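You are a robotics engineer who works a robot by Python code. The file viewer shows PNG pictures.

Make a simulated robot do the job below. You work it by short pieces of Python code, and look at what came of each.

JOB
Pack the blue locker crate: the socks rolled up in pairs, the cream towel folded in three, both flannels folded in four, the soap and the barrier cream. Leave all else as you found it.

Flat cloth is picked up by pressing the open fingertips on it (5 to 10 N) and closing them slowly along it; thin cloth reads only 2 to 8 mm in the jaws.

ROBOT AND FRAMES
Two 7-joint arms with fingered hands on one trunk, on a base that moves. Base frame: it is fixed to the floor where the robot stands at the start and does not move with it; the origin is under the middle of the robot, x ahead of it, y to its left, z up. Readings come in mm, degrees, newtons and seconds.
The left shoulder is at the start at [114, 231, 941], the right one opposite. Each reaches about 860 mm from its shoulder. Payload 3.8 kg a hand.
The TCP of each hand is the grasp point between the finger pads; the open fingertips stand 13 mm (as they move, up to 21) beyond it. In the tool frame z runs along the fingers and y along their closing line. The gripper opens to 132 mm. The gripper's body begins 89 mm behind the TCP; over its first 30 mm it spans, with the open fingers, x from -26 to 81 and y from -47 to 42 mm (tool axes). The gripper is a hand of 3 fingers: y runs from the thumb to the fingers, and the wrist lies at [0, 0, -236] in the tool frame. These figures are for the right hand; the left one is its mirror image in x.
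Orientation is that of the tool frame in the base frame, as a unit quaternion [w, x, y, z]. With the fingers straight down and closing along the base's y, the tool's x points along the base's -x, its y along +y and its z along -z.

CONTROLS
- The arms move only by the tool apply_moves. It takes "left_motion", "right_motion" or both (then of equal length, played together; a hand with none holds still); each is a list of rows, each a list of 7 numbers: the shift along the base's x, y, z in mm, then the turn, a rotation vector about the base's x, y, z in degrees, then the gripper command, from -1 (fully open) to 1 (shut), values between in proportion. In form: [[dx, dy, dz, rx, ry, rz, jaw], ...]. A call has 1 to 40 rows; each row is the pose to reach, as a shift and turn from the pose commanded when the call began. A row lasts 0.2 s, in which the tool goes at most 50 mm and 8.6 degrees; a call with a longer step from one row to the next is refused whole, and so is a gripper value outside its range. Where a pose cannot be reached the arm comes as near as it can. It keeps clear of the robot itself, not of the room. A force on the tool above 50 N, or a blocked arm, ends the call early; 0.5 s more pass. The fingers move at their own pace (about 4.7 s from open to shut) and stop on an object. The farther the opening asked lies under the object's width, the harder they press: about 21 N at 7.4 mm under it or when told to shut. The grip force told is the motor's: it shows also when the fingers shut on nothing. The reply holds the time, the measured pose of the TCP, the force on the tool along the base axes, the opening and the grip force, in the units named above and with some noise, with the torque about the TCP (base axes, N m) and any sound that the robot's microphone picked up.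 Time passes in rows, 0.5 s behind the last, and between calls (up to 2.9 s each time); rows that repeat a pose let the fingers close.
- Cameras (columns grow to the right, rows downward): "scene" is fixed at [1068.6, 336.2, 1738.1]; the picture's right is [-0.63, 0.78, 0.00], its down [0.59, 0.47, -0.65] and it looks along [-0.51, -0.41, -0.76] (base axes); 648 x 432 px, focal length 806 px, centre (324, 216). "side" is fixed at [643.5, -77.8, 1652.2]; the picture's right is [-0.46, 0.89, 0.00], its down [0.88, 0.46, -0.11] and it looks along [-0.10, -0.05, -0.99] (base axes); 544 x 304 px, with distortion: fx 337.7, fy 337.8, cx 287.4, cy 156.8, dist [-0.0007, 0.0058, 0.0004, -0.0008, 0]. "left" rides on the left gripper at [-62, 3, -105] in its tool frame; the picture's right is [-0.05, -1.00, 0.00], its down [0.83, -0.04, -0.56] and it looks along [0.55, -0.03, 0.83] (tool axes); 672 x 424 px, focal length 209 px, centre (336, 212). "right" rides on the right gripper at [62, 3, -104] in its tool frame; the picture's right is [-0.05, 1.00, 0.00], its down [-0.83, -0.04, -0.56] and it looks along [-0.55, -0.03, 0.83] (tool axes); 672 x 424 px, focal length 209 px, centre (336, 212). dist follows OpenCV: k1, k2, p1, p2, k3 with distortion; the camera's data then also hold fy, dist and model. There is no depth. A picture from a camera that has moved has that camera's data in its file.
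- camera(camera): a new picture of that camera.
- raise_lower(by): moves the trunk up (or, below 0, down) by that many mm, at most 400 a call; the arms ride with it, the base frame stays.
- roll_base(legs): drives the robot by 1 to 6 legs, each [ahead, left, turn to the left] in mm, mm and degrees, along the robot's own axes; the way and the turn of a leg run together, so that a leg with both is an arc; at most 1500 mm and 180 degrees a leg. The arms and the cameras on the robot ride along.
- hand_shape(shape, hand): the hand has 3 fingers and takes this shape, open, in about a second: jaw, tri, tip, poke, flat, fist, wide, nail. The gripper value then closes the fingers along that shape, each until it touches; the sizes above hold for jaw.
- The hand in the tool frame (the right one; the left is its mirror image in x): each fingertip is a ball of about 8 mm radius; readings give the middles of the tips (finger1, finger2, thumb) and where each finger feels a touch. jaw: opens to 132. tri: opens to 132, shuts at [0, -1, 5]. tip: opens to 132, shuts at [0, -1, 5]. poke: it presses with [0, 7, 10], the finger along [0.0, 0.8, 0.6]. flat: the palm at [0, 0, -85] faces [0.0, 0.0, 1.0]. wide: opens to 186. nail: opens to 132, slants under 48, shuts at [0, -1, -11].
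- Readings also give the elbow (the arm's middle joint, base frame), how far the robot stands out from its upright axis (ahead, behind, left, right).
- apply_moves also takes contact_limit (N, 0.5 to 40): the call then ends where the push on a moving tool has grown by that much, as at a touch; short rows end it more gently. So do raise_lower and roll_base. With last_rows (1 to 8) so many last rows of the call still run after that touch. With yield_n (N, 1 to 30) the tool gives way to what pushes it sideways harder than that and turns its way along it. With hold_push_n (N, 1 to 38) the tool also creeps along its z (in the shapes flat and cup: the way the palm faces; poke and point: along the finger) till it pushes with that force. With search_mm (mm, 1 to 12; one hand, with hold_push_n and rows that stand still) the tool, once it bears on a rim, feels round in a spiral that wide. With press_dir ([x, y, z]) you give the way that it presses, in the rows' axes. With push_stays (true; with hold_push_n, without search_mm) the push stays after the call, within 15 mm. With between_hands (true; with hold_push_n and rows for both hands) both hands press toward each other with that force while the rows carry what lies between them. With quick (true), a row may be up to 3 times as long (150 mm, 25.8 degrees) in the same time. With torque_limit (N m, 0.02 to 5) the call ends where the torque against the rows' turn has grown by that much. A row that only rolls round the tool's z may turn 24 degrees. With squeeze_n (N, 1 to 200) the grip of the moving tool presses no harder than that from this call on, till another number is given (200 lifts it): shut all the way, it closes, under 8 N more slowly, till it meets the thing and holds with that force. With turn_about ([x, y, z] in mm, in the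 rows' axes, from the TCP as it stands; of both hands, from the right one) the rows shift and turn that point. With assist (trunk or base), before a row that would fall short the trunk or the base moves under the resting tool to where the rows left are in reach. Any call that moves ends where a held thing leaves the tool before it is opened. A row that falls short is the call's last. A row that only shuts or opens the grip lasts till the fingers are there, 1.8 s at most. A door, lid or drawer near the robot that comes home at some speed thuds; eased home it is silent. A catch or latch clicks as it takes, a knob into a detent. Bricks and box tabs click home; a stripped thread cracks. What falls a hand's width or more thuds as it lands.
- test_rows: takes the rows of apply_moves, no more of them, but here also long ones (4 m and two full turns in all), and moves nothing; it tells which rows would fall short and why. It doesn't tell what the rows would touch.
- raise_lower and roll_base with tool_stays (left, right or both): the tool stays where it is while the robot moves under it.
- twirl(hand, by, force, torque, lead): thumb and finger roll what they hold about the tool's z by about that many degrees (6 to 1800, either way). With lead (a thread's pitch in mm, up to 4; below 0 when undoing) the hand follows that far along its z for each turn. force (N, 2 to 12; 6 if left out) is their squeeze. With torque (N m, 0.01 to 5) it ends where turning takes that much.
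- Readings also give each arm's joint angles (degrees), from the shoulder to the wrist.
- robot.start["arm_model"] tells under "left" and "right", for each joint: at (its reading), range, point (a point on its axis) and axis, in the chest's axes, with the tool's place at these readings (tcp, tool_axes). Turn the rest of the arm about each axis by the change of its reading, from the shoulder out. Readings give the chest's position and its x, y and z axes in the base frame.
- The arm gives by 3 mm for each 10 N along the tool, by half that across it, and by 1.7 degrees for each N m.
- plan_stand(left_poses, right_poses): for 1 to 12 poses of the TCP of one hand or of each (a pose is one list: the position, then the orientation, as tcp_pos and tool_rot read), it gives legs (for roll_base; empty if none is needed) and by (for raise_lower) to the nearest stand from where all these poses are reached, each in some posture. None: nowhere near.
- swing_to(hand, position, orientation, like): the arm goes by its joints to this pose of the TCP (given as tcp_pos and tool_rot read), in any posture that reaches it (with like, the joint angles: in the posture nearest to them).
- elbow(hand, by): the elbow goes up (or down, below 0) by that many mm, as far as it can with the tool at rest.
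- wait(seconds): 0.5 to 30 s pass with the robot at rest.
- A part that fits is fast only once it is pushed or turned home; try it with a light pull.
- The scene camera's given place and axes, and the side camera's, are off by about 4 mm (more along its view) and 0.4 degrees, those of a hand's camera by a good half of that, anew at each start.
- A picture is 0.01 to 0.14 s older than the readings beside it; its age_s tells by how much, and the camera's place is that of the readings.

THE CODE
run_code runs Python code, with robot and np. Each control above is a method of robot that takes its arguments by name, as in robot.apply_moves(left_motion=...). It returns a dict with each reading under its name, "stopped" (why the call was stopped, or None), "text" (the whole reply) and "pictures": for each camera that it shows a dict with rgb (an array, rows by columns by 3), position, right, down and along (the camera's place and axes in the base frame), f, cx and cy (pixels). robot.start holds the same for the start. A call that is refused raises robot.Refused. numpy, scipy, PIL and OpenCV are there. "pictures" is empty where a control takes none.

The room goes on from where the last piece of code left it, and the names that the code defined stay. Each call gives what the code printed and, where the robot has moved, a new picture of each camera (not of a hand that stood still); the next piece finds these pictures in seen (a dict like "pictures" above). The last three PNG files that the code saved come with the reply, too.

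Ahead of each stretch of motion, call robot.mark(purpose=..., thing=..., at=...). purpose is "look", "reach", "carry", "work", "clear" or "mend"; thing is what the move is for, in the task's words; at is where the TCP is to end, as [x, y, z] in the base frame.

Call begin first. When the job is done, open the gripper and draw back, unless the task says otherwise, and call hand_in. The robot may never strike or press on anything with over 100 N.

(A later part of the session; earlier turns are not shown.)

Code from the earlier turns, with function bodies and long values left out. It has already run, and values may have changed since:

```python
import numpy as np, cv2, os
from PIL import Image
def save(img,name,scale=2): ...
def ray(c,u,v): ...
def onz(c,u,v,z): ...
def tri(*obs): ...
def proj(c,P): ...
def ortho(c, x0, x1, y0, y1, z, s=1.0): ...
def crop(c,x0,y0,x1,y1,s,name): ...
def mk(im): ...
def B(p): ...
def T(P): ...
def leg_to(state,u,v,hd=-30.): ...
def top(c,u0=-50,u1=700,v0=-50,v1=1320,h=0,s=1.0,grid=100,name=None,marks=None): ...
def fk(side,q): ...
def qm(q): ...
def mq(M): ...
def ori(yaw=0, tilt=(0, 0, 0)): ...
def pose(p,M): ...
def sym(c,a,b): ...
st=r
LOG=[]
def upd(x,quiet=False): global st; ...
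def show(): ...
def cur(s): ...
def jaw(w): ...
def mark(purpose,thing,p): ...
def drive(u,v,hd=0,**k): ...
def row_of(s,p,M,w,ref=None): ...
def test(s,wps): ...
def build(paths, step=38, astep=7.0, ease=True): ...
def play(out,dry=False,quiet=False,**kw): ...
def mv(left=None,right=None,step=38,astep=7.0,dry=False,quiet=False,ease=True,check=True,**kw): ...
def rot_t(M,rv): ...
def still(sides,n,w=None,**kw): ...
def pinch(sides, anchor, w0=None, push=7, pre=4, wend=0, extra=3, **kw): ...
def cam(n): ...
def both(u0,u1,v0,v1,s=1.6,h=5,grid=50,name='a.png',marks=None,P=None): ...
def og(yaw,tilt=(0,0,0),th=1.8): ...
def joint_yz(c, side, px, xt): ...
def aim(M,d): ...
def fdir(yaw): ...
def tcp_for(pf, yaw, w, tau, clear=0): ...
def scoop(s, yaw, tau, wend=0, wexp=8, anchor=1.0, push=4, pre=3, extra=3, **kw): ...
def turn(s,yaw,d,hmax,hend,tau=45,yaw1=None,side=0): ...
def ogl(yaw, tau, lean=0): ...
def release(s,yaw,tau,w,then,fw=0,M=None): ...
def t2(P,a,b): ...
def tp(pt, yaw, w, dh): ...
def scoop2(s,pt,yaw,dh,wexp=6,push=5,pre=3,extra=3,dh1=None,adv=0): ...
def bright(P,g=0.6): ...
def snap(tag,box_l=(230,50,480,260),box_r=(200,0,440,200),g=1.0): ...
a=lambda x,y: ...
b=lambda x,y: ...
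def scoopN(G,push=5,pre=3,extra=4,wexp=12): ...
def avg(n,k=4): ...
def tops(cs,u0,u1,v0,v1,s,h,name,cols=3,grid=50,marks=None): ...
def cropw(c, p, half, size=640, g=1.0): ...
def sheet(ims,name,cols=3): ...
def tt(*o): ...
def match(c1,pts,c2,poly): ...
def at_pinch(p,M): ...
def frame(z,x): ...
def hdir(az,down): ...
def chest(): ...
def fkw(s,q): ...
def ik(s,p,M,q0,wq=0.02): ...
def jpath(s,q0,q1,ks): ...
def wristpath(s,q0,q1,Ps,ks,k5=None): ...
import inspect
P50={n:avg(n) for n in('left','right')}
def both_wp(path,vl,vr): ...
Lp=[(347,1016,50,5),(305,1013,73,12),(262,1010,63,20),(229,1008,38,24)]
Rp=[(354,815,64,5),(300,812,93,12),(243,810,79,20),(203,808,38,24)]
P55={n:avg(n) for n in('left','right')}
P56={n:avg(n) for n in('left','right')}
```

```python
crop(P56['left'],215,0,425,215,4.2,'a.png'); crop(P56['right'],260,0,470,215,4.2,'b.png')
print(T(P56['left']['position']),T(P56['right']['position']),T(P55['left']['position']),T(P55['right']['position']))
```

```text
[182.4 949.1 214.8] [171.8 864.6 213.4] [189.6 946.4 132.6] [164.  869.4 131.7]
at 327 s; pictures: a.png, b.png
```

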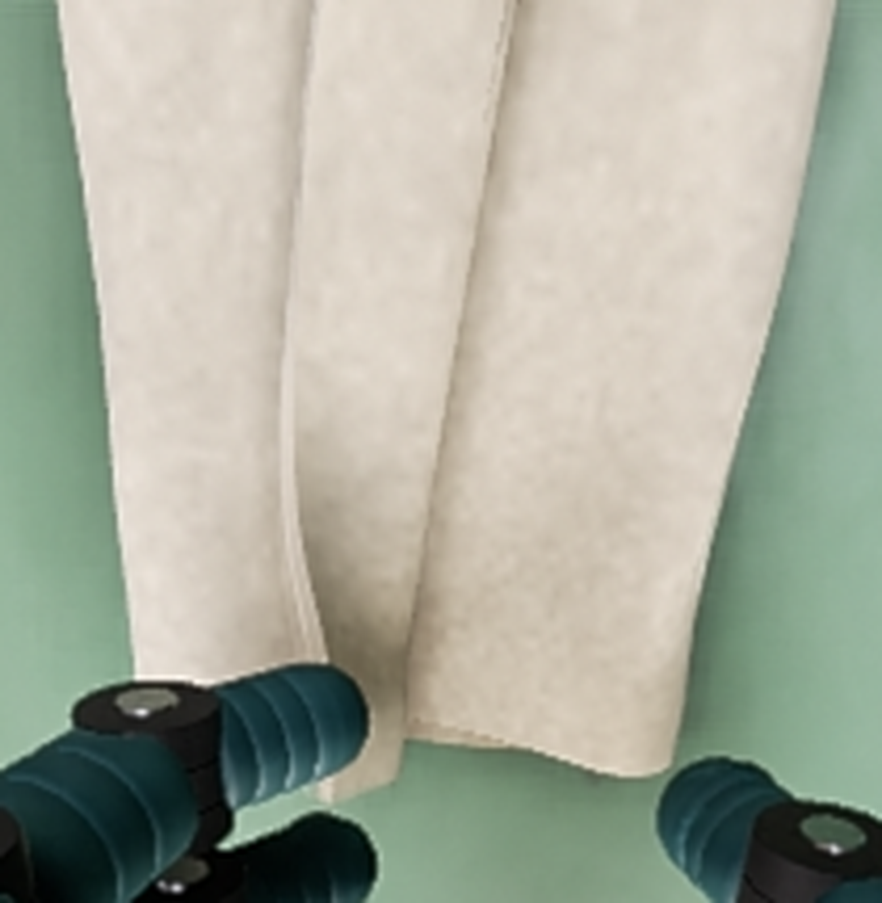

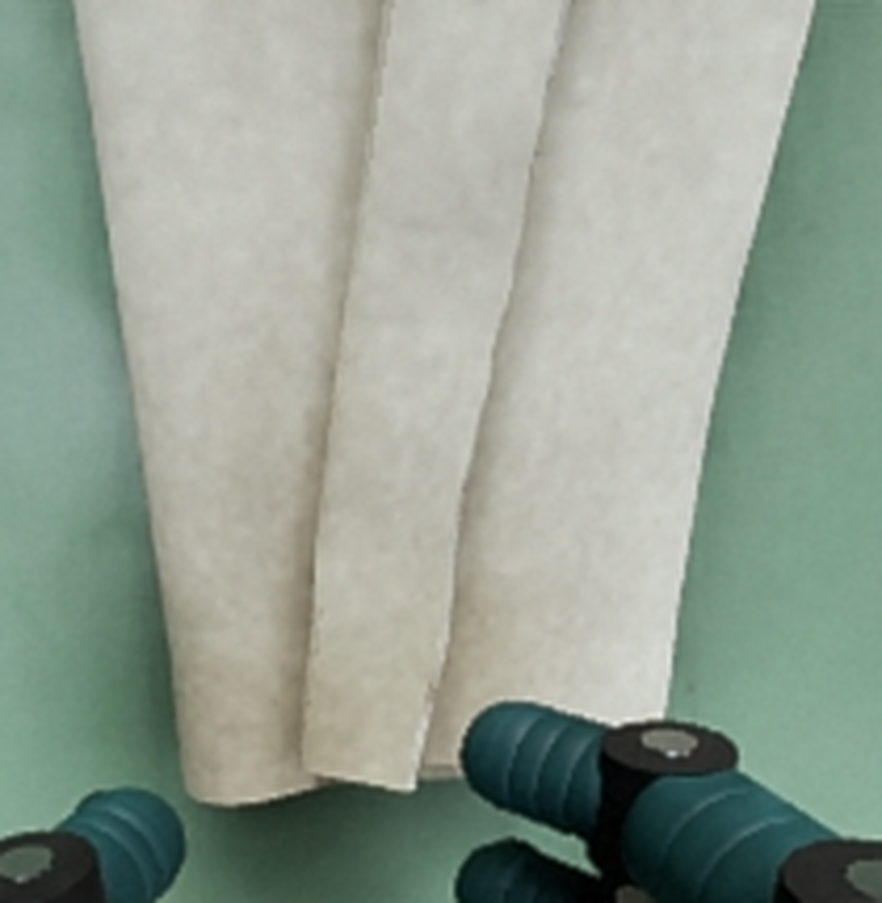

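```python
mark('mend','cream towel',(172,1008,43))
M=og(-90,th=-20)
mv(left=[((240,1008,66),og(-90,th=-16),40,25),((244,1008,43),M,40,12),((215,1008,42),M,40,10),((172,1006,42),M,40,10),((176,1010,80),og(-90,th=-12),40,20),((200,1020,110),og(-90,th=0),48,20)],
   right=[((214,797,66),og(-90,th=-16),40,25),((217,797,43),M,40,12),((185,797,42),M,40,10),((140,799,43),M,40,10),((150,796,80),og(-90,th=-12),40,20),((195,792,110),og(-90,th=0),48,20)],ease=False)
P57={n:avg(n) for n in('left','right')}
both(100,400,700,1110,s=2.2,h=20,P=P57,name='b.png');
```

```text
18 rows: every row is in reach
t 330.7 stopped None | base [-199.   901.8] 0.2 chest z 1166.0
  left [ 199.9 1020.1  109.7] z [   0.    0. -100.] y [100.   0.   0.] w 48.1 gf 0.1 F [-0.5 -0.2 -0.7] q [ 128.   53. -120.  116.  -71.   52. -106.]
  right [195.6 791.  109.5] z [   0.   -1. -100.] y [100.   0.   0.] w 48.7 gf 0.1 F [-0.3 -0.1 -0.2] q [ 82.  52. -62. 117.  85. -96.  81.]
   > left joints allow a turn about the tool's z of: [70.0, -300.0]
   > right joints allow a turn about the tool's z of: [90.0, -250.0]
   > stops so far: 1
at 331 s; pictures: scene, right, left, side, b.png
```

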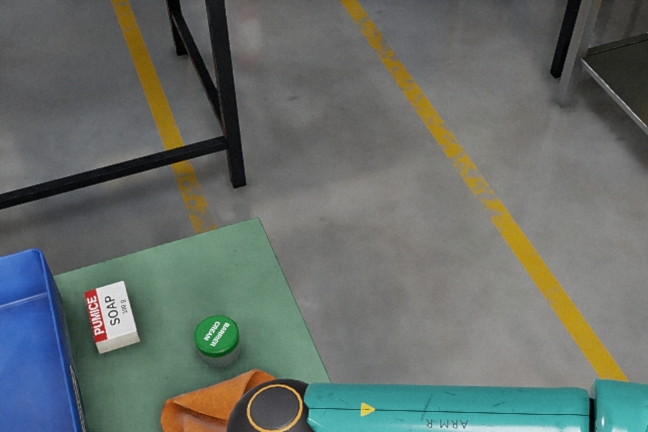

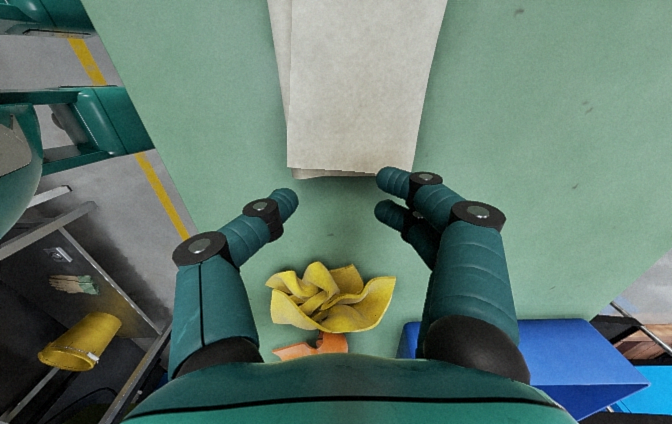

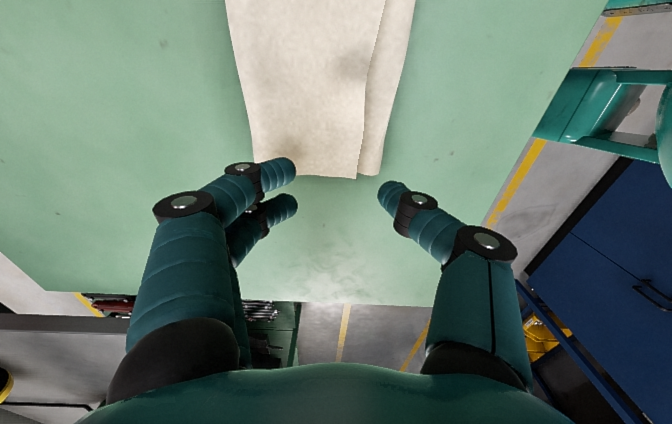

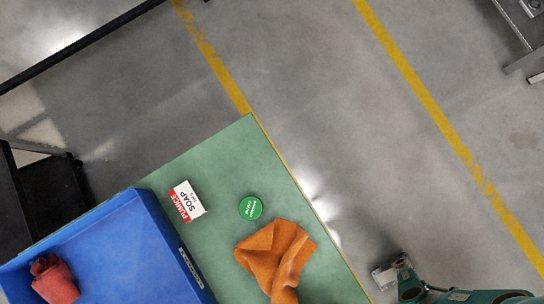

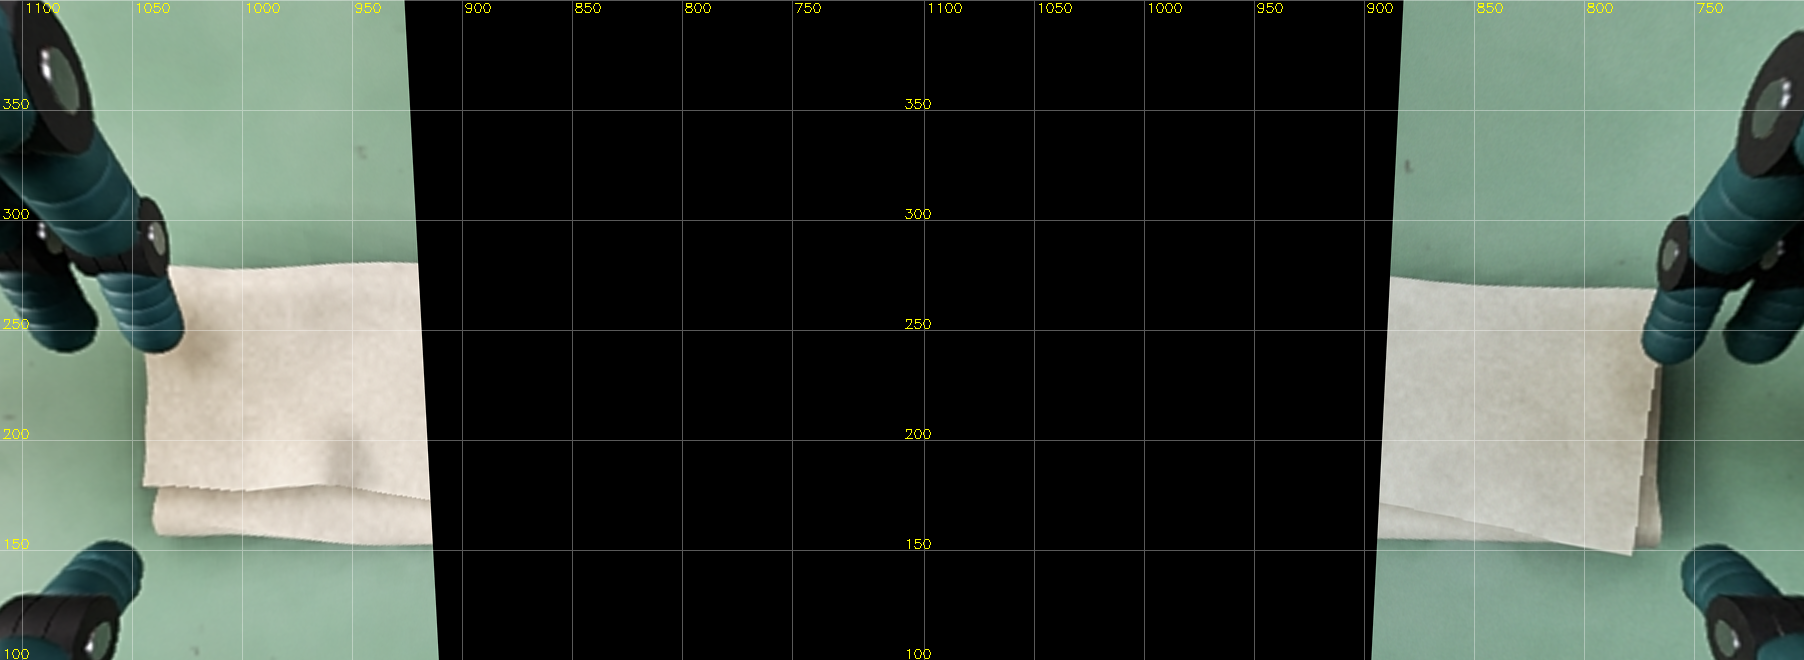

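```python
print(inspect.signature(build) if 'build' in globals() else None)
print({k:[j['range'] for j in robot.start['arm_model'][k]['joints']] if 'joints' in robot.start['arm_model'][k] else robot.start['arm_model'][k].keys() for k in('left','right')})
pL,ML,tL=tp((218,1003),0,46,14); pR,MR,tR=tp((212,808),-180,46,14)
print(pL,tL,pR,tR)
mv(left=[((212,1030,80),og(-30,th=-8),46),(pL+[0,0,30],ML,46),(pL+[0,0,4],ML,46)],right=[((208,780,80),og(-150,th=-8),46),(pR+[0,0,30],MR,46),(pR+[0,0,4],MR,46)],dry=True)
```

```text
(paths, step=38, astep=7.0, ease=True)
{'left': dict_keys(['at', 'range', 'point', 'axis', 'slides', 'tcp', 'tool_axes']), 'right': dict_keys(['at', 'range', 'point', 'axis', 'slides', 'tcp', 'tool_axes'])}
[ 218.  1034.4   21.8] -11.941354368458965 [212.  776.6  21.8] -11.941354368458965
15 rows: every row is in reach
at 331 s; pictures: scene, side
```

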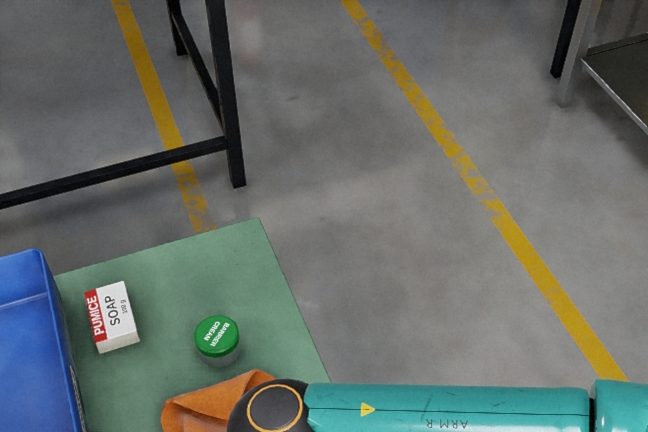

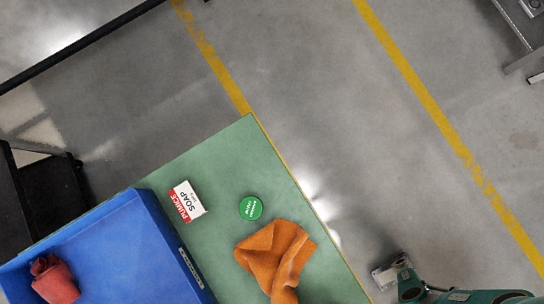

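```python
ptL,ptR=(219,1000),(212,810)
pL,ML,tL=tp(ptL,0,45,14); pR,MR,tR=tp(ptR,-180,45,14)
mark('reach','cream towel',pL)
mv(left=[((212,1030,82),og(-30,th=-8),45),(pL+[0,0,30],ML,45),(pL+[0,0,4],ML,45,12)],right=[((208,780,82),og(-150,th=-8),45),(pR+[0,0,30],MR,45),(pR+[0,0,4],MR,45,12)],quiet=True)
P58=snap('a.png',box_l=(200,60,480,300),box_r=(200,60,480,300))
```

```text
17 rows: every row is in reach
at 335 s; pictures: scene, right, left, side, a.png
```

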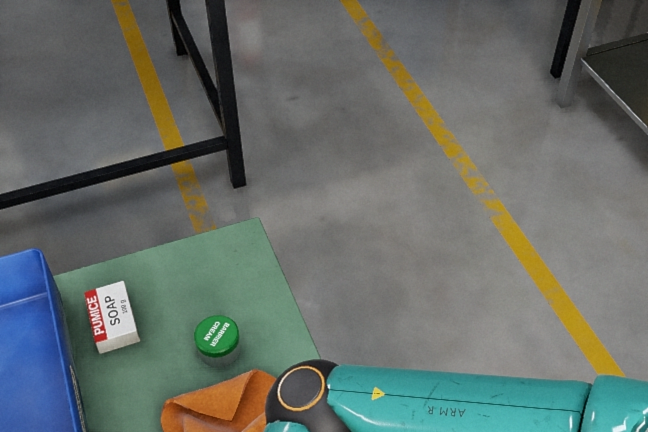

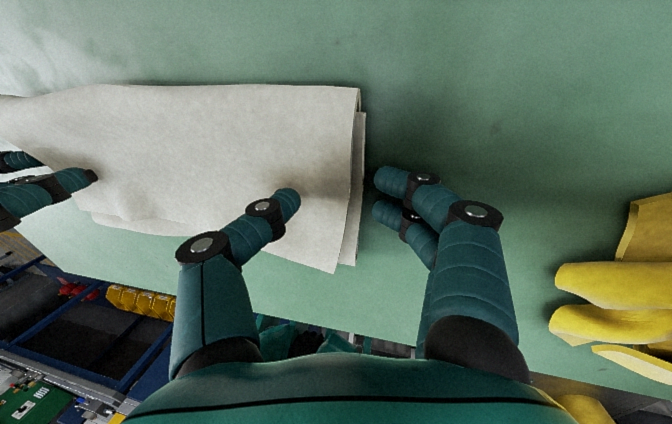

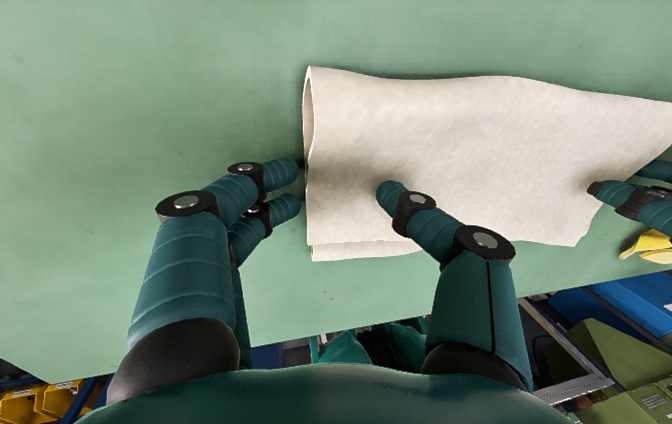

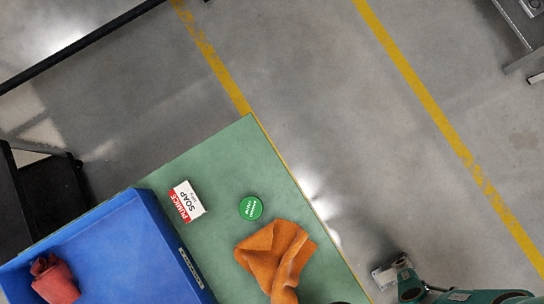

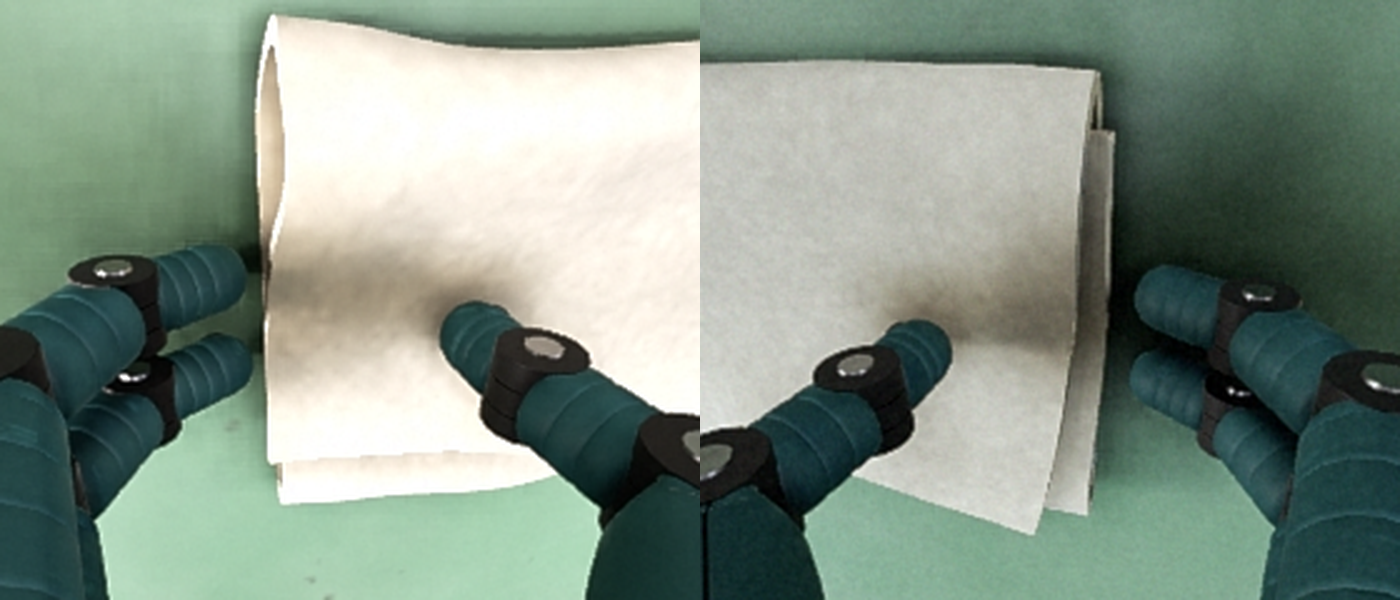

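```python
scoopN({'left':dict(pt=ptL,yaw=0,dh=14,adv=0,wexp=12),'right':dict(pt=ptR,yaw=-180,dh=14,adv=0,wexp=12)},push=5,pre=4)
P59=snap('a.png',box_l=(200,60,480,300),box_r=(200,60,480,300))
```

```text
t 338.4 stopped None | base [-199.   901.8] 0.2 chest z 1165.4
  left [ 219.  1014.4   19.8] z [ -0. -47. -89.] y [  0.  89. -47.] w 1.4 gf 15.5 F [-0.3 -0.1  1.9] q [ 105.   63. -117.  111.  -66.   27.  -43.]
  right [211.8 795.3  17.9] z [ -0.  46. -89.] y [ -0. -89. -46.] w 0.0 gf 3.6 F [ 0.  -1.3  2.2] q [ 57.  58. -52. 112.  83. -67. 149.]
   > left_touch: [[-11.7, 13.0, 12.5], -, -]
   > left joints allow a turn about the tool's z of: [130.0, -280.0]
   > right joints allow a turn about the tool's z of: [20.0, -320.0]
   > stops so far: 1
[[-12.7, 8.0, 4.8], [11.7, 5.2, 7.0], [-0.5, -16.3, 5.3]]
[[12.2, 7.8, 7.0], [-12.0, 6.1, 7.3], [-0.5, -15.6, 5.6]]
at 339 s; pictures: scene, right, left, side, a.png
```

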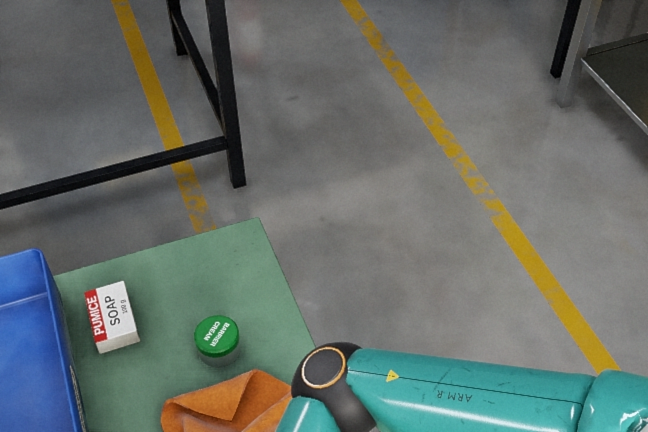

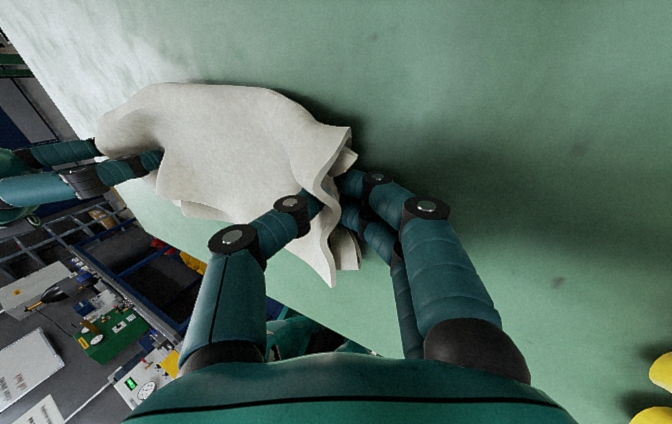

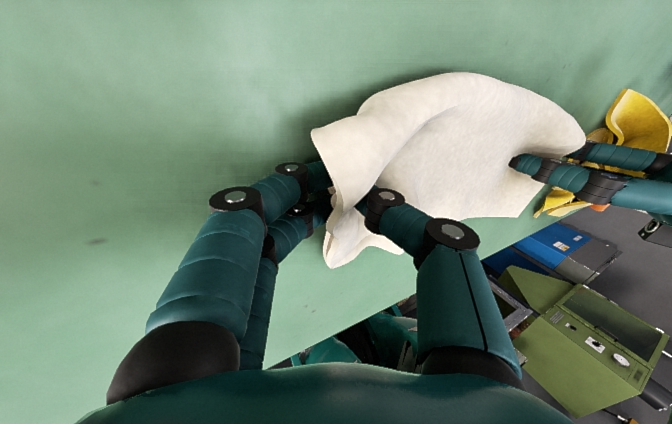

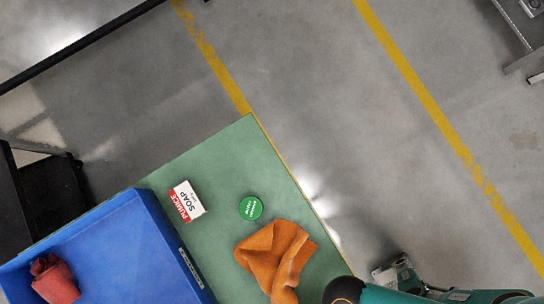

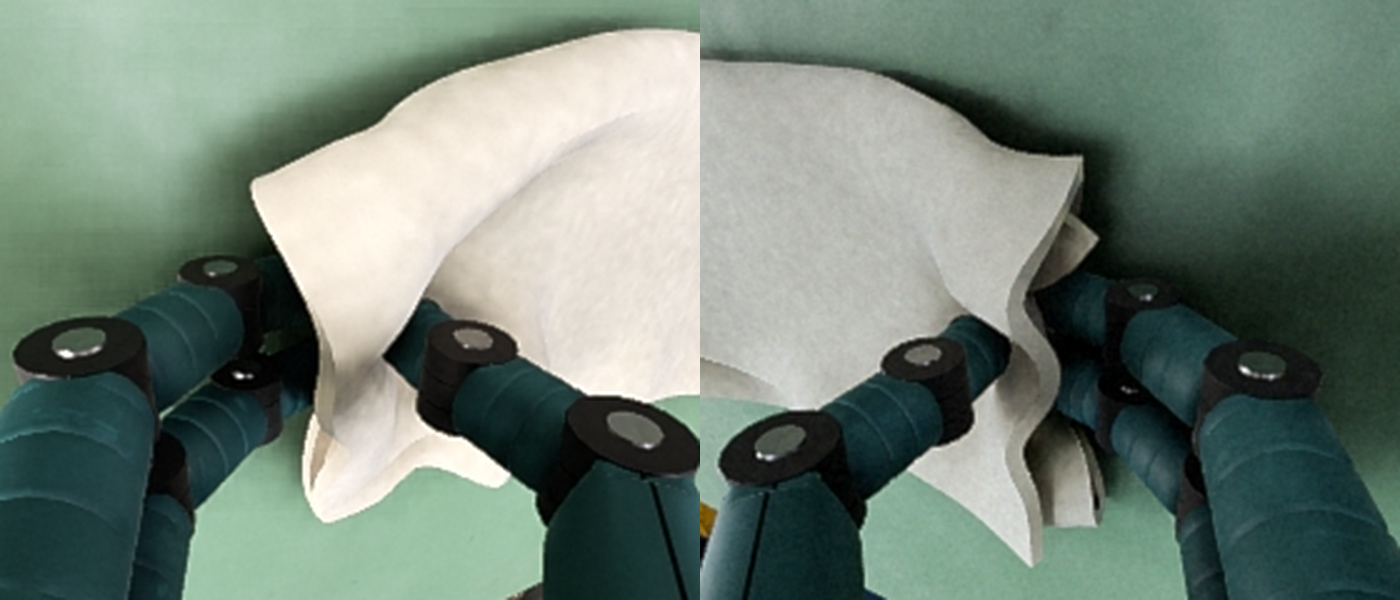

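```python
mark('carry','cream towel',(380,345,150))
mv(left=[((219,1014,45),og(0,th=-26),0,14),((262,990,165),og(0,th=-16),0,26)],right=[((213,796,45),og(-180,th=-26),0,14),((262,772,165),og(-180,th=-16),0,26)])
print(st['left_fingertips'],st['right_fingertips'])
P60=snap('a.png',box_l=(200,30,672,330),box_r=(0,30,472,330))
```

```text
9 rows: every row is in reach
t 341.4 stopped None | base [-199.   901.8] 0.2 chest z 1165.4
  left [261.7 989.7 164.4] z [ -0. -27. -96.] y [  0.  96. -27.] w 1.7 gf 21.7 F [-0.4 -0.3 -1. ] q [ 125.   58. -112.  104.  -56.   52.  -36.]
  right [262.  773.1 164.3] z [  1.  28. -96.] y [ -0. -96. -28.] w 0.0 gf 21.2 F [-0.2 -0.1 -0.4] q [ 78.  58. -48. 106.  94. -89. 153.]
   > left joints allow a turn about the tool's z of: [140.0, -240.0]
   > right joints allow a turn about the tool's z of: [20.0, -320.0]
   > stops so far: 1
[[-12.2, 6.5, 4.3], [12.3, 4.0, 5.4], [0.1, -13.4, 3.5]] [[12.1, 4.7, 6.2], [-11.7, 3.8, 6.8], [0.6, -13.3, 4.0]]
at 342 s; pictures: scene, right, left, side, a.png
```

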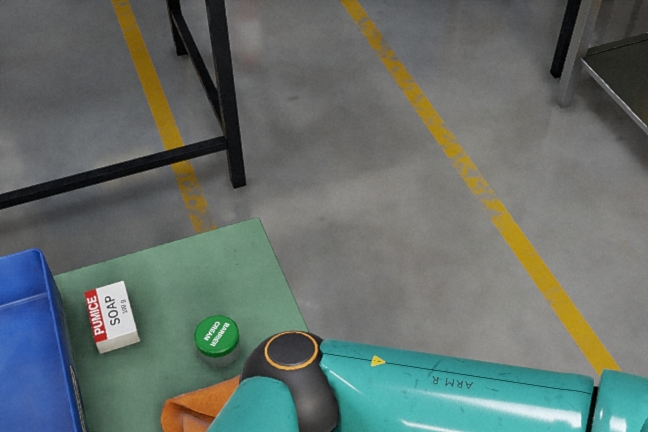

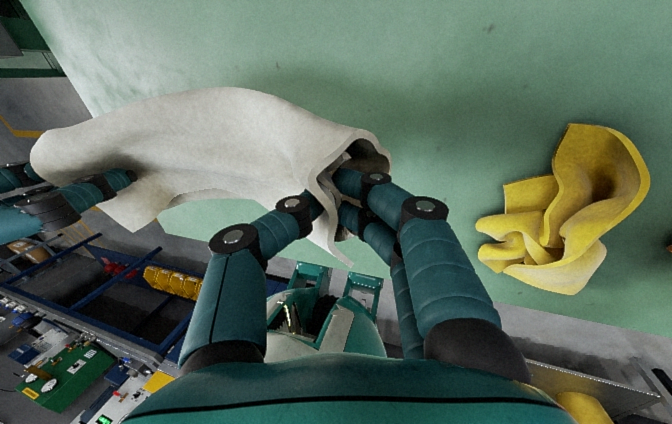

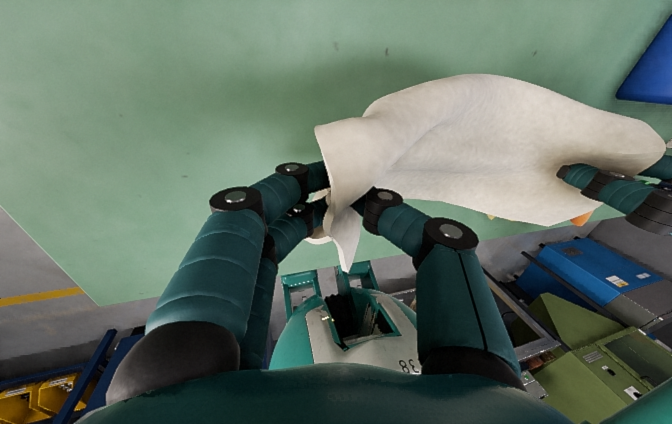

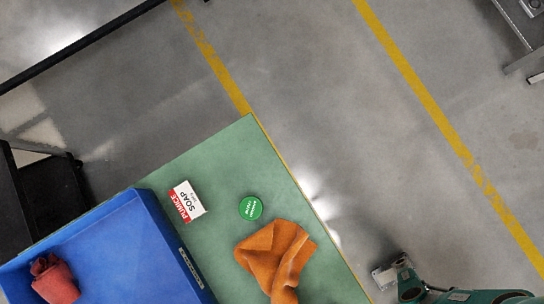

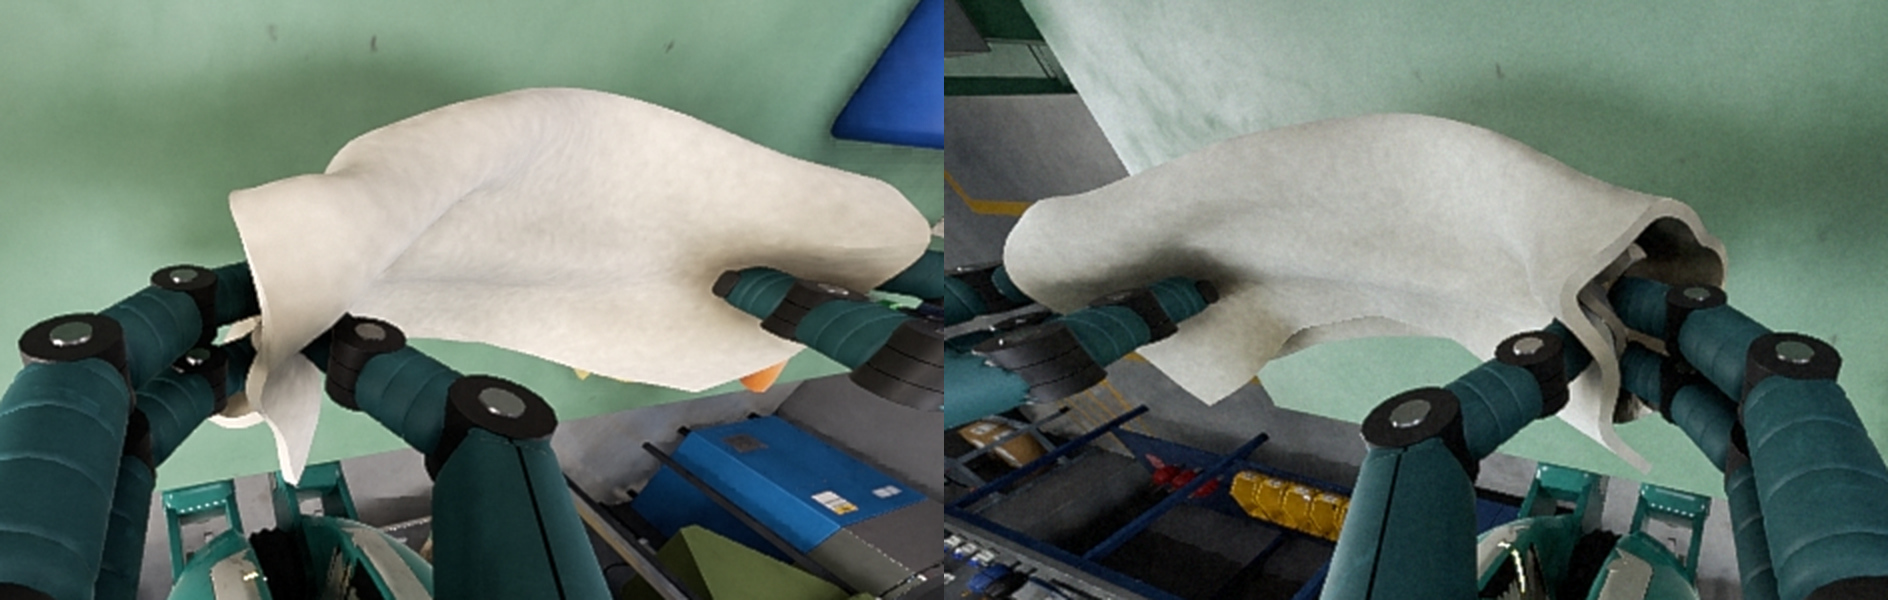

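```python
print(T(st['right_elbow']),T(st['left_elbow']),[l for l in st['text'].split('\n') if l.startswith('stands')])
cs,cd=cam('scene'),cam('side')
print(T(onz(cs,238,186,0)),T(onz(cs,182,54,0)),T(onz(cs,557,76,0)))
for z in (700,800,900): print(z,T(onz(cd,80,158,z)),T(onz(cd,0,137,z)),T(onz(cd,165,0,z)),T(onz(cd,0,92,z)))
print([ (np.round(T([*x['robot x, y, heading'][:2],0])[:2]),np.round(T(x['right_elbow']))) for x in LOG if T([*x['robot x, y, heading'][:2],0])[1]<400])
```

```text
[ 96.9 465.8 322.1] [  98.9 1276.5  507. ] ['stands out: [550.0, 280.0, 450.0, 510.0]']
[-160.7 -809.8 -818. ] [ -165.7 -1476.5  -818. ] [-1309.   -904.9  -818. ]
700 [ 469.4 -178.4 -118. ] [ 630.2 -353.3 -118. ] [  26.5 -457.  -118. ] [ 569.1 -470.2 -118. ]
800 [ 423.3 -136.2  -18. ] [ 567.1 -292.8  -18. ] [  26.8 -385.6  -18. ] [ 512.4 -397.4  -18. ]
900 [377.1 -94.1  82. ] [ 504.1 -232.2   82. ] [  27.2 -314.2   82. ] [ 455.8 -324.6   82. ]
[(array([-146.,  284.]), array([ 149., -123.,  471.])), (array([-146.,  284.]), array([197., -70., 331.])), (array([-146.,  284.]), array([185., -77., 436.]))]
at 342 s; pictures: none, as the robot has not moved
```

```python
mark('carry','cream towel',(380,345,30))
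drive(-150,296)
P61={n:avg(n) for n in('left','right','side')}
tops([P61['side'],P61['left'],P61['right']],250,680,-20,500,1.2,95,'a.png',cols=3)
```

```text
t 348.0 stopped None | base [-156.1  297.5] -0.2 chest z 1165.5
  left [307.6 383.2 163.8] z [ -1. -27. -96.] y [  0.  96. -27.] w 1.7 gf 20.6 F [-0.3 -0.4 -0.8] q [ 125.   58. -112.  104.  -56.   52.  -36.]
  right [306.5 165.7 163.9] z [  1.  28. -96.] y [ -1. -96. -28.] w 0.0 gf 20.8 F [-0.3 -0.1 -0.4] q [ 78.  58. -48. 106.  94. -89. 153.]
   > stops so far: 1
at 348 s; pictures: scene, right, left, side, a.png
```

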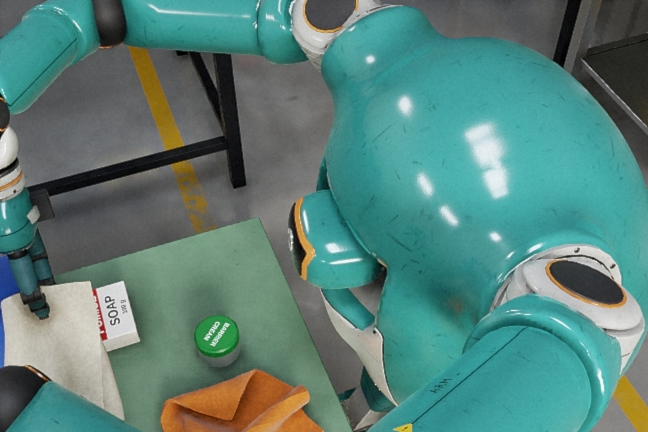

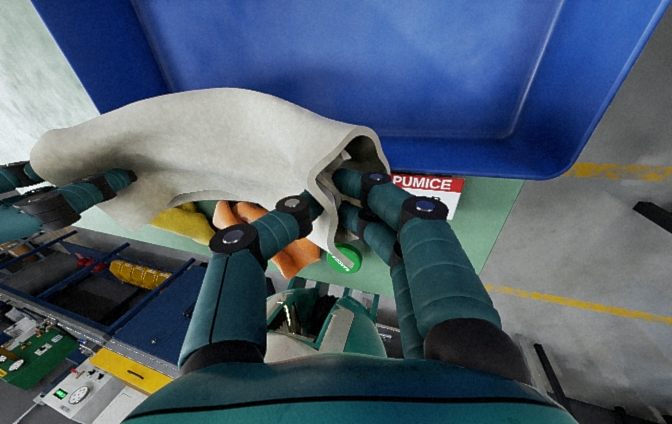

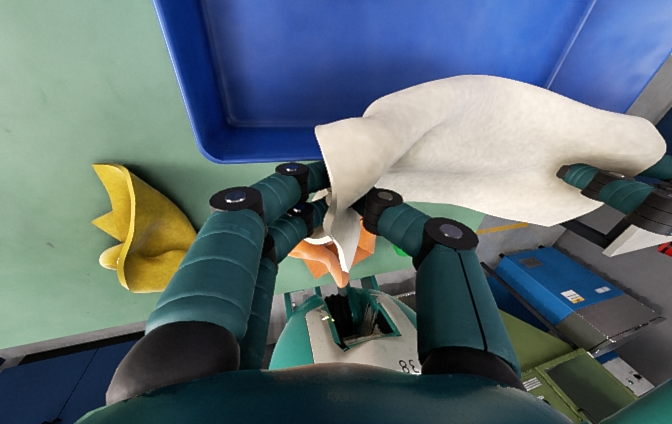

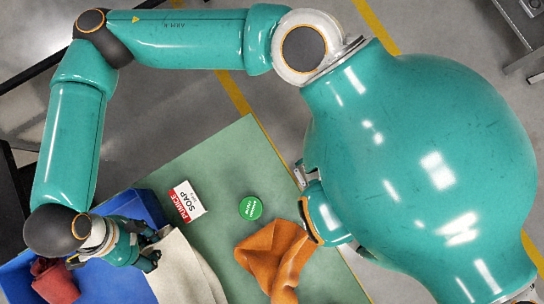

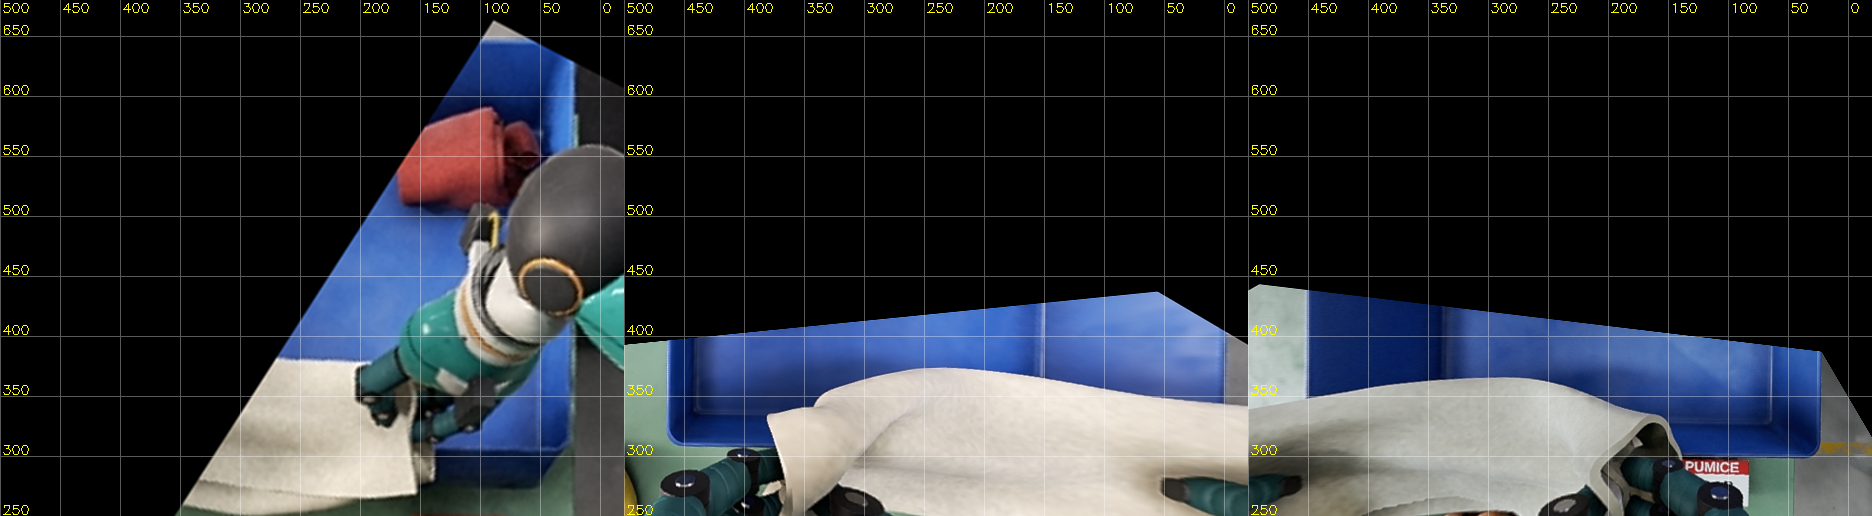

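```python
mark('carry','cream towel',(388,349,29))
mv(left=[((385,352,150),og(0,th=-16),0),((388,349,70),og(0,th=-16),0),((388,349,29),og(0,th=-16),0,14)],right=[((385,135,150),og(-180,th=-16),0),((388,131,70),og(-180,th=-16),0),((388,131,29),og(-180,th=-16),0,14)],step=28)
P62=snap('a.png',box_l=(130,30,672,330),box_r=(0,30,542,330))
```

```text
10 rows: every row is in reach
t 350.5 stopped None | base [-156.1  297.5] -0.2 chest z 1165.9
  left [389.1 347.9  32.2] z [  0. -28. -96.] y [ -0.  96. -28.] w 2.3 gf 21.5 F [ 0.2 -0.6  5.9] q [ 107.   40. -111.   77.  -56.   47.  -47.]
  right [387.3 131.4  28.5] z [  0.  28. -96.] y [  0. -96. -28.] w 0.0 gf 21.5 F [-0.4 -0.8  1.5] q [ 71.  49. -54.  80.  86. -79. 130.]
   > left joints allow a turn about the tool's z of: [130.0, -250.0]
   > right joints allow a turn about the tool's z of: [40.0, -300.0]
   > stops so far: 1
at 350 s; pictures: scene, right, left, side
```

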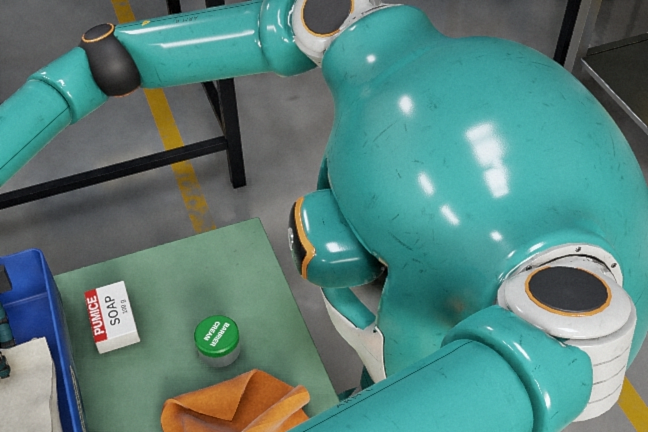

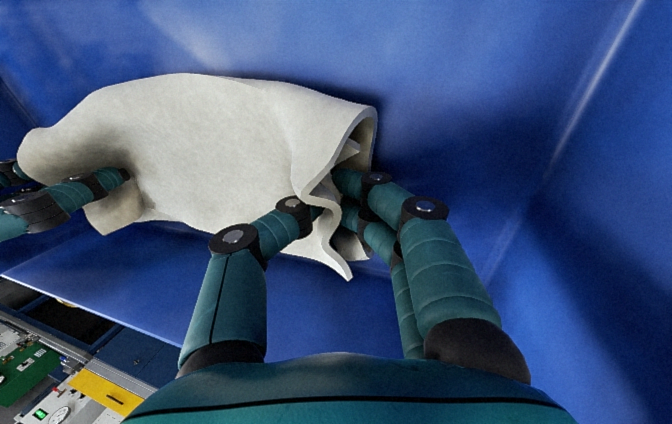

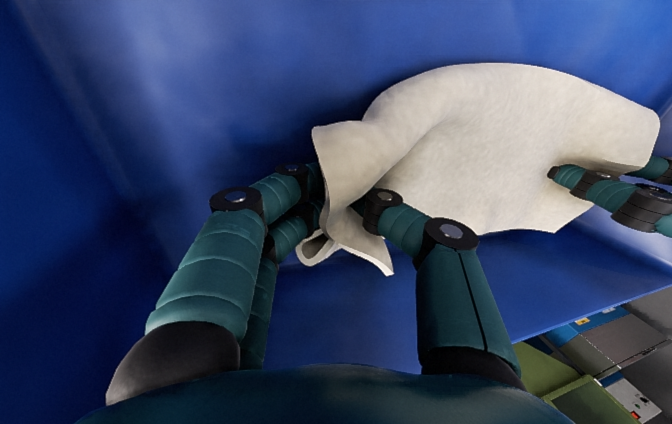

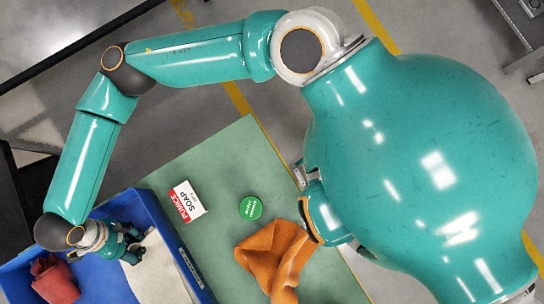

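```python
mark('clear','cream towel',(388,372,170))
mv(left=[((389,368,33),og(0,th=-8),50,2.3),((389,376,42),og(0,th=-5),50,6),((385,376,110),og(0,th=-2),50,22),((375,376,175),og(0,th=0),50,30)],
   right=[((387,111,30),og(-180,th=-8),50,2.3),((387,103,40),og(-180,th=-5),50,6),((385,103,110),og(-180,th=-2),50,22),((375,110,175),og(-172,th=0),50,30)],ease=False)
P63={n:avg(n) for n in('left','right','side')}
tops([P63['left'],P63['right']],270,520,20,470,2,20,'a.png',cols=2)
```

```text
17 rows: every row is in reach
t 354.4 stopped None | base [-156.2  297.5] -0.2 chest z 1165.6
  left [373.8 377.2 171.7] z [  -0.    1. -100.] y [  0. 100.   1.] w 51.3 gf 0.0 F [-0.4  0.  -1. ] q [ 126.   41. -114.   81.  -55.   68.  -39.]
  right [375.4 110.2 174.9] z [  -0.   -0. -100.] y [ 13. -99.   0.] w 50.2 gf 0.0 F [-0.2 -0.2  0. ] q [  88.   52.  -56.   86.   87. -102.  133.]
   > left joints allow a turn about the tool's z of: [140.0, -230.0]
   > right joints allow a turn about the tool's z of: [40.0, -300.0]
   > stops so far: 1
at 354 s; pictures: scene, right, left, side, a.png
```

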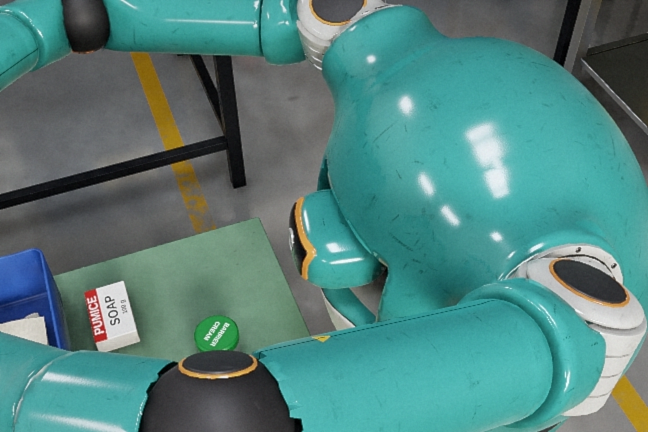

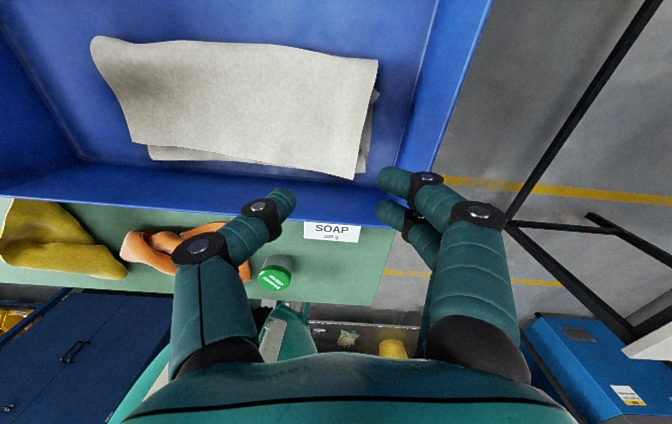

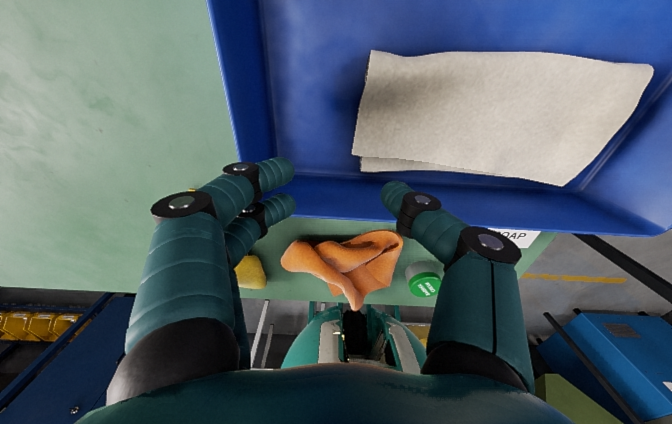

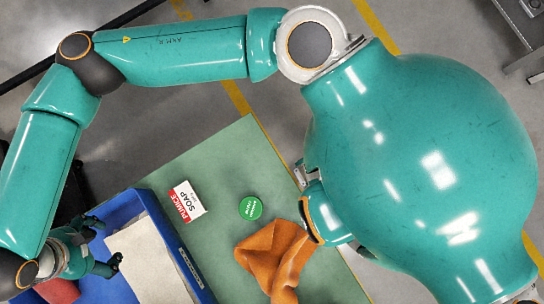

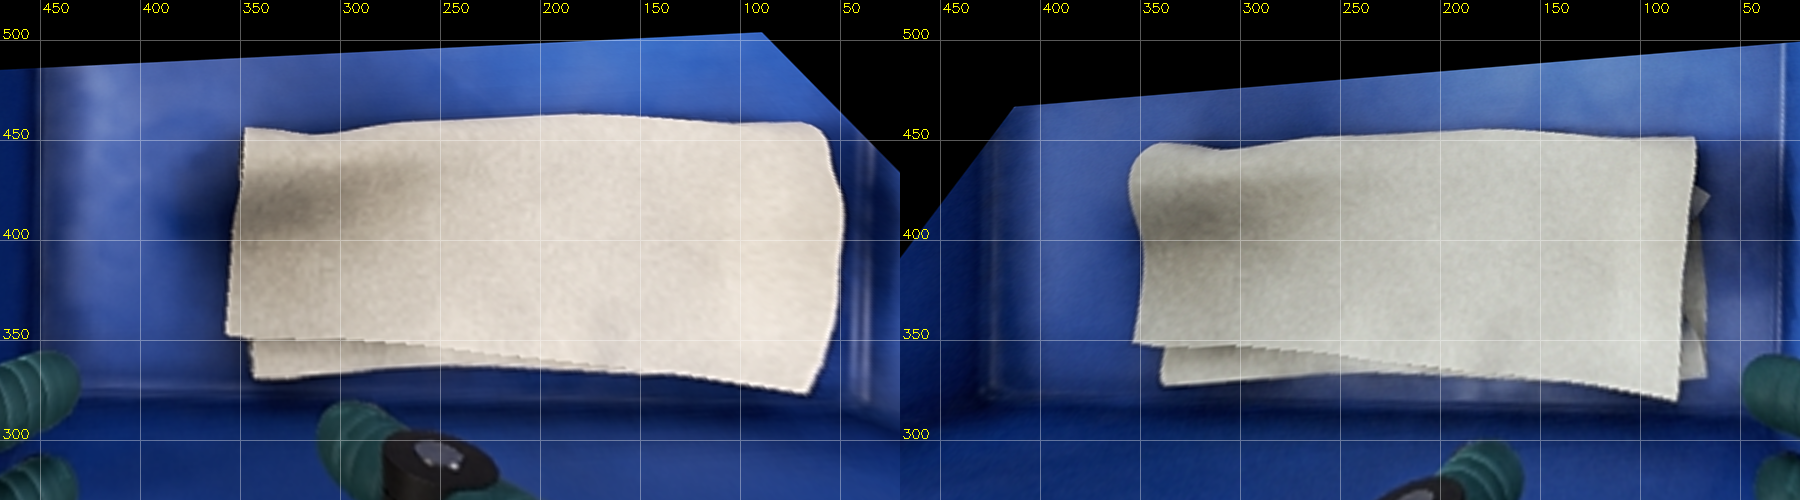

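```python
sheet([cropw(P63['right'],(390,80,15),80,600),cropw(P63['left'],(390,345,15),80,600),cropw(P63['side'],(390,110,15),100,600)],'a.png')
sheet([cropw(P63['left'],(125,350,15),150,640),cropw(P63['right'],(125,350,15),150,640),cropw(P63['side'],(125,330,15),150,640),
       cropw(P60['right'],(175,555,15),150,640),cropw(P57['right'],(175,555,15),150,640),cropw(P50['right'],(175,555,15),150,640)],'b.png')
```

```text
at 354 s; pictures: a.png, b.png
```

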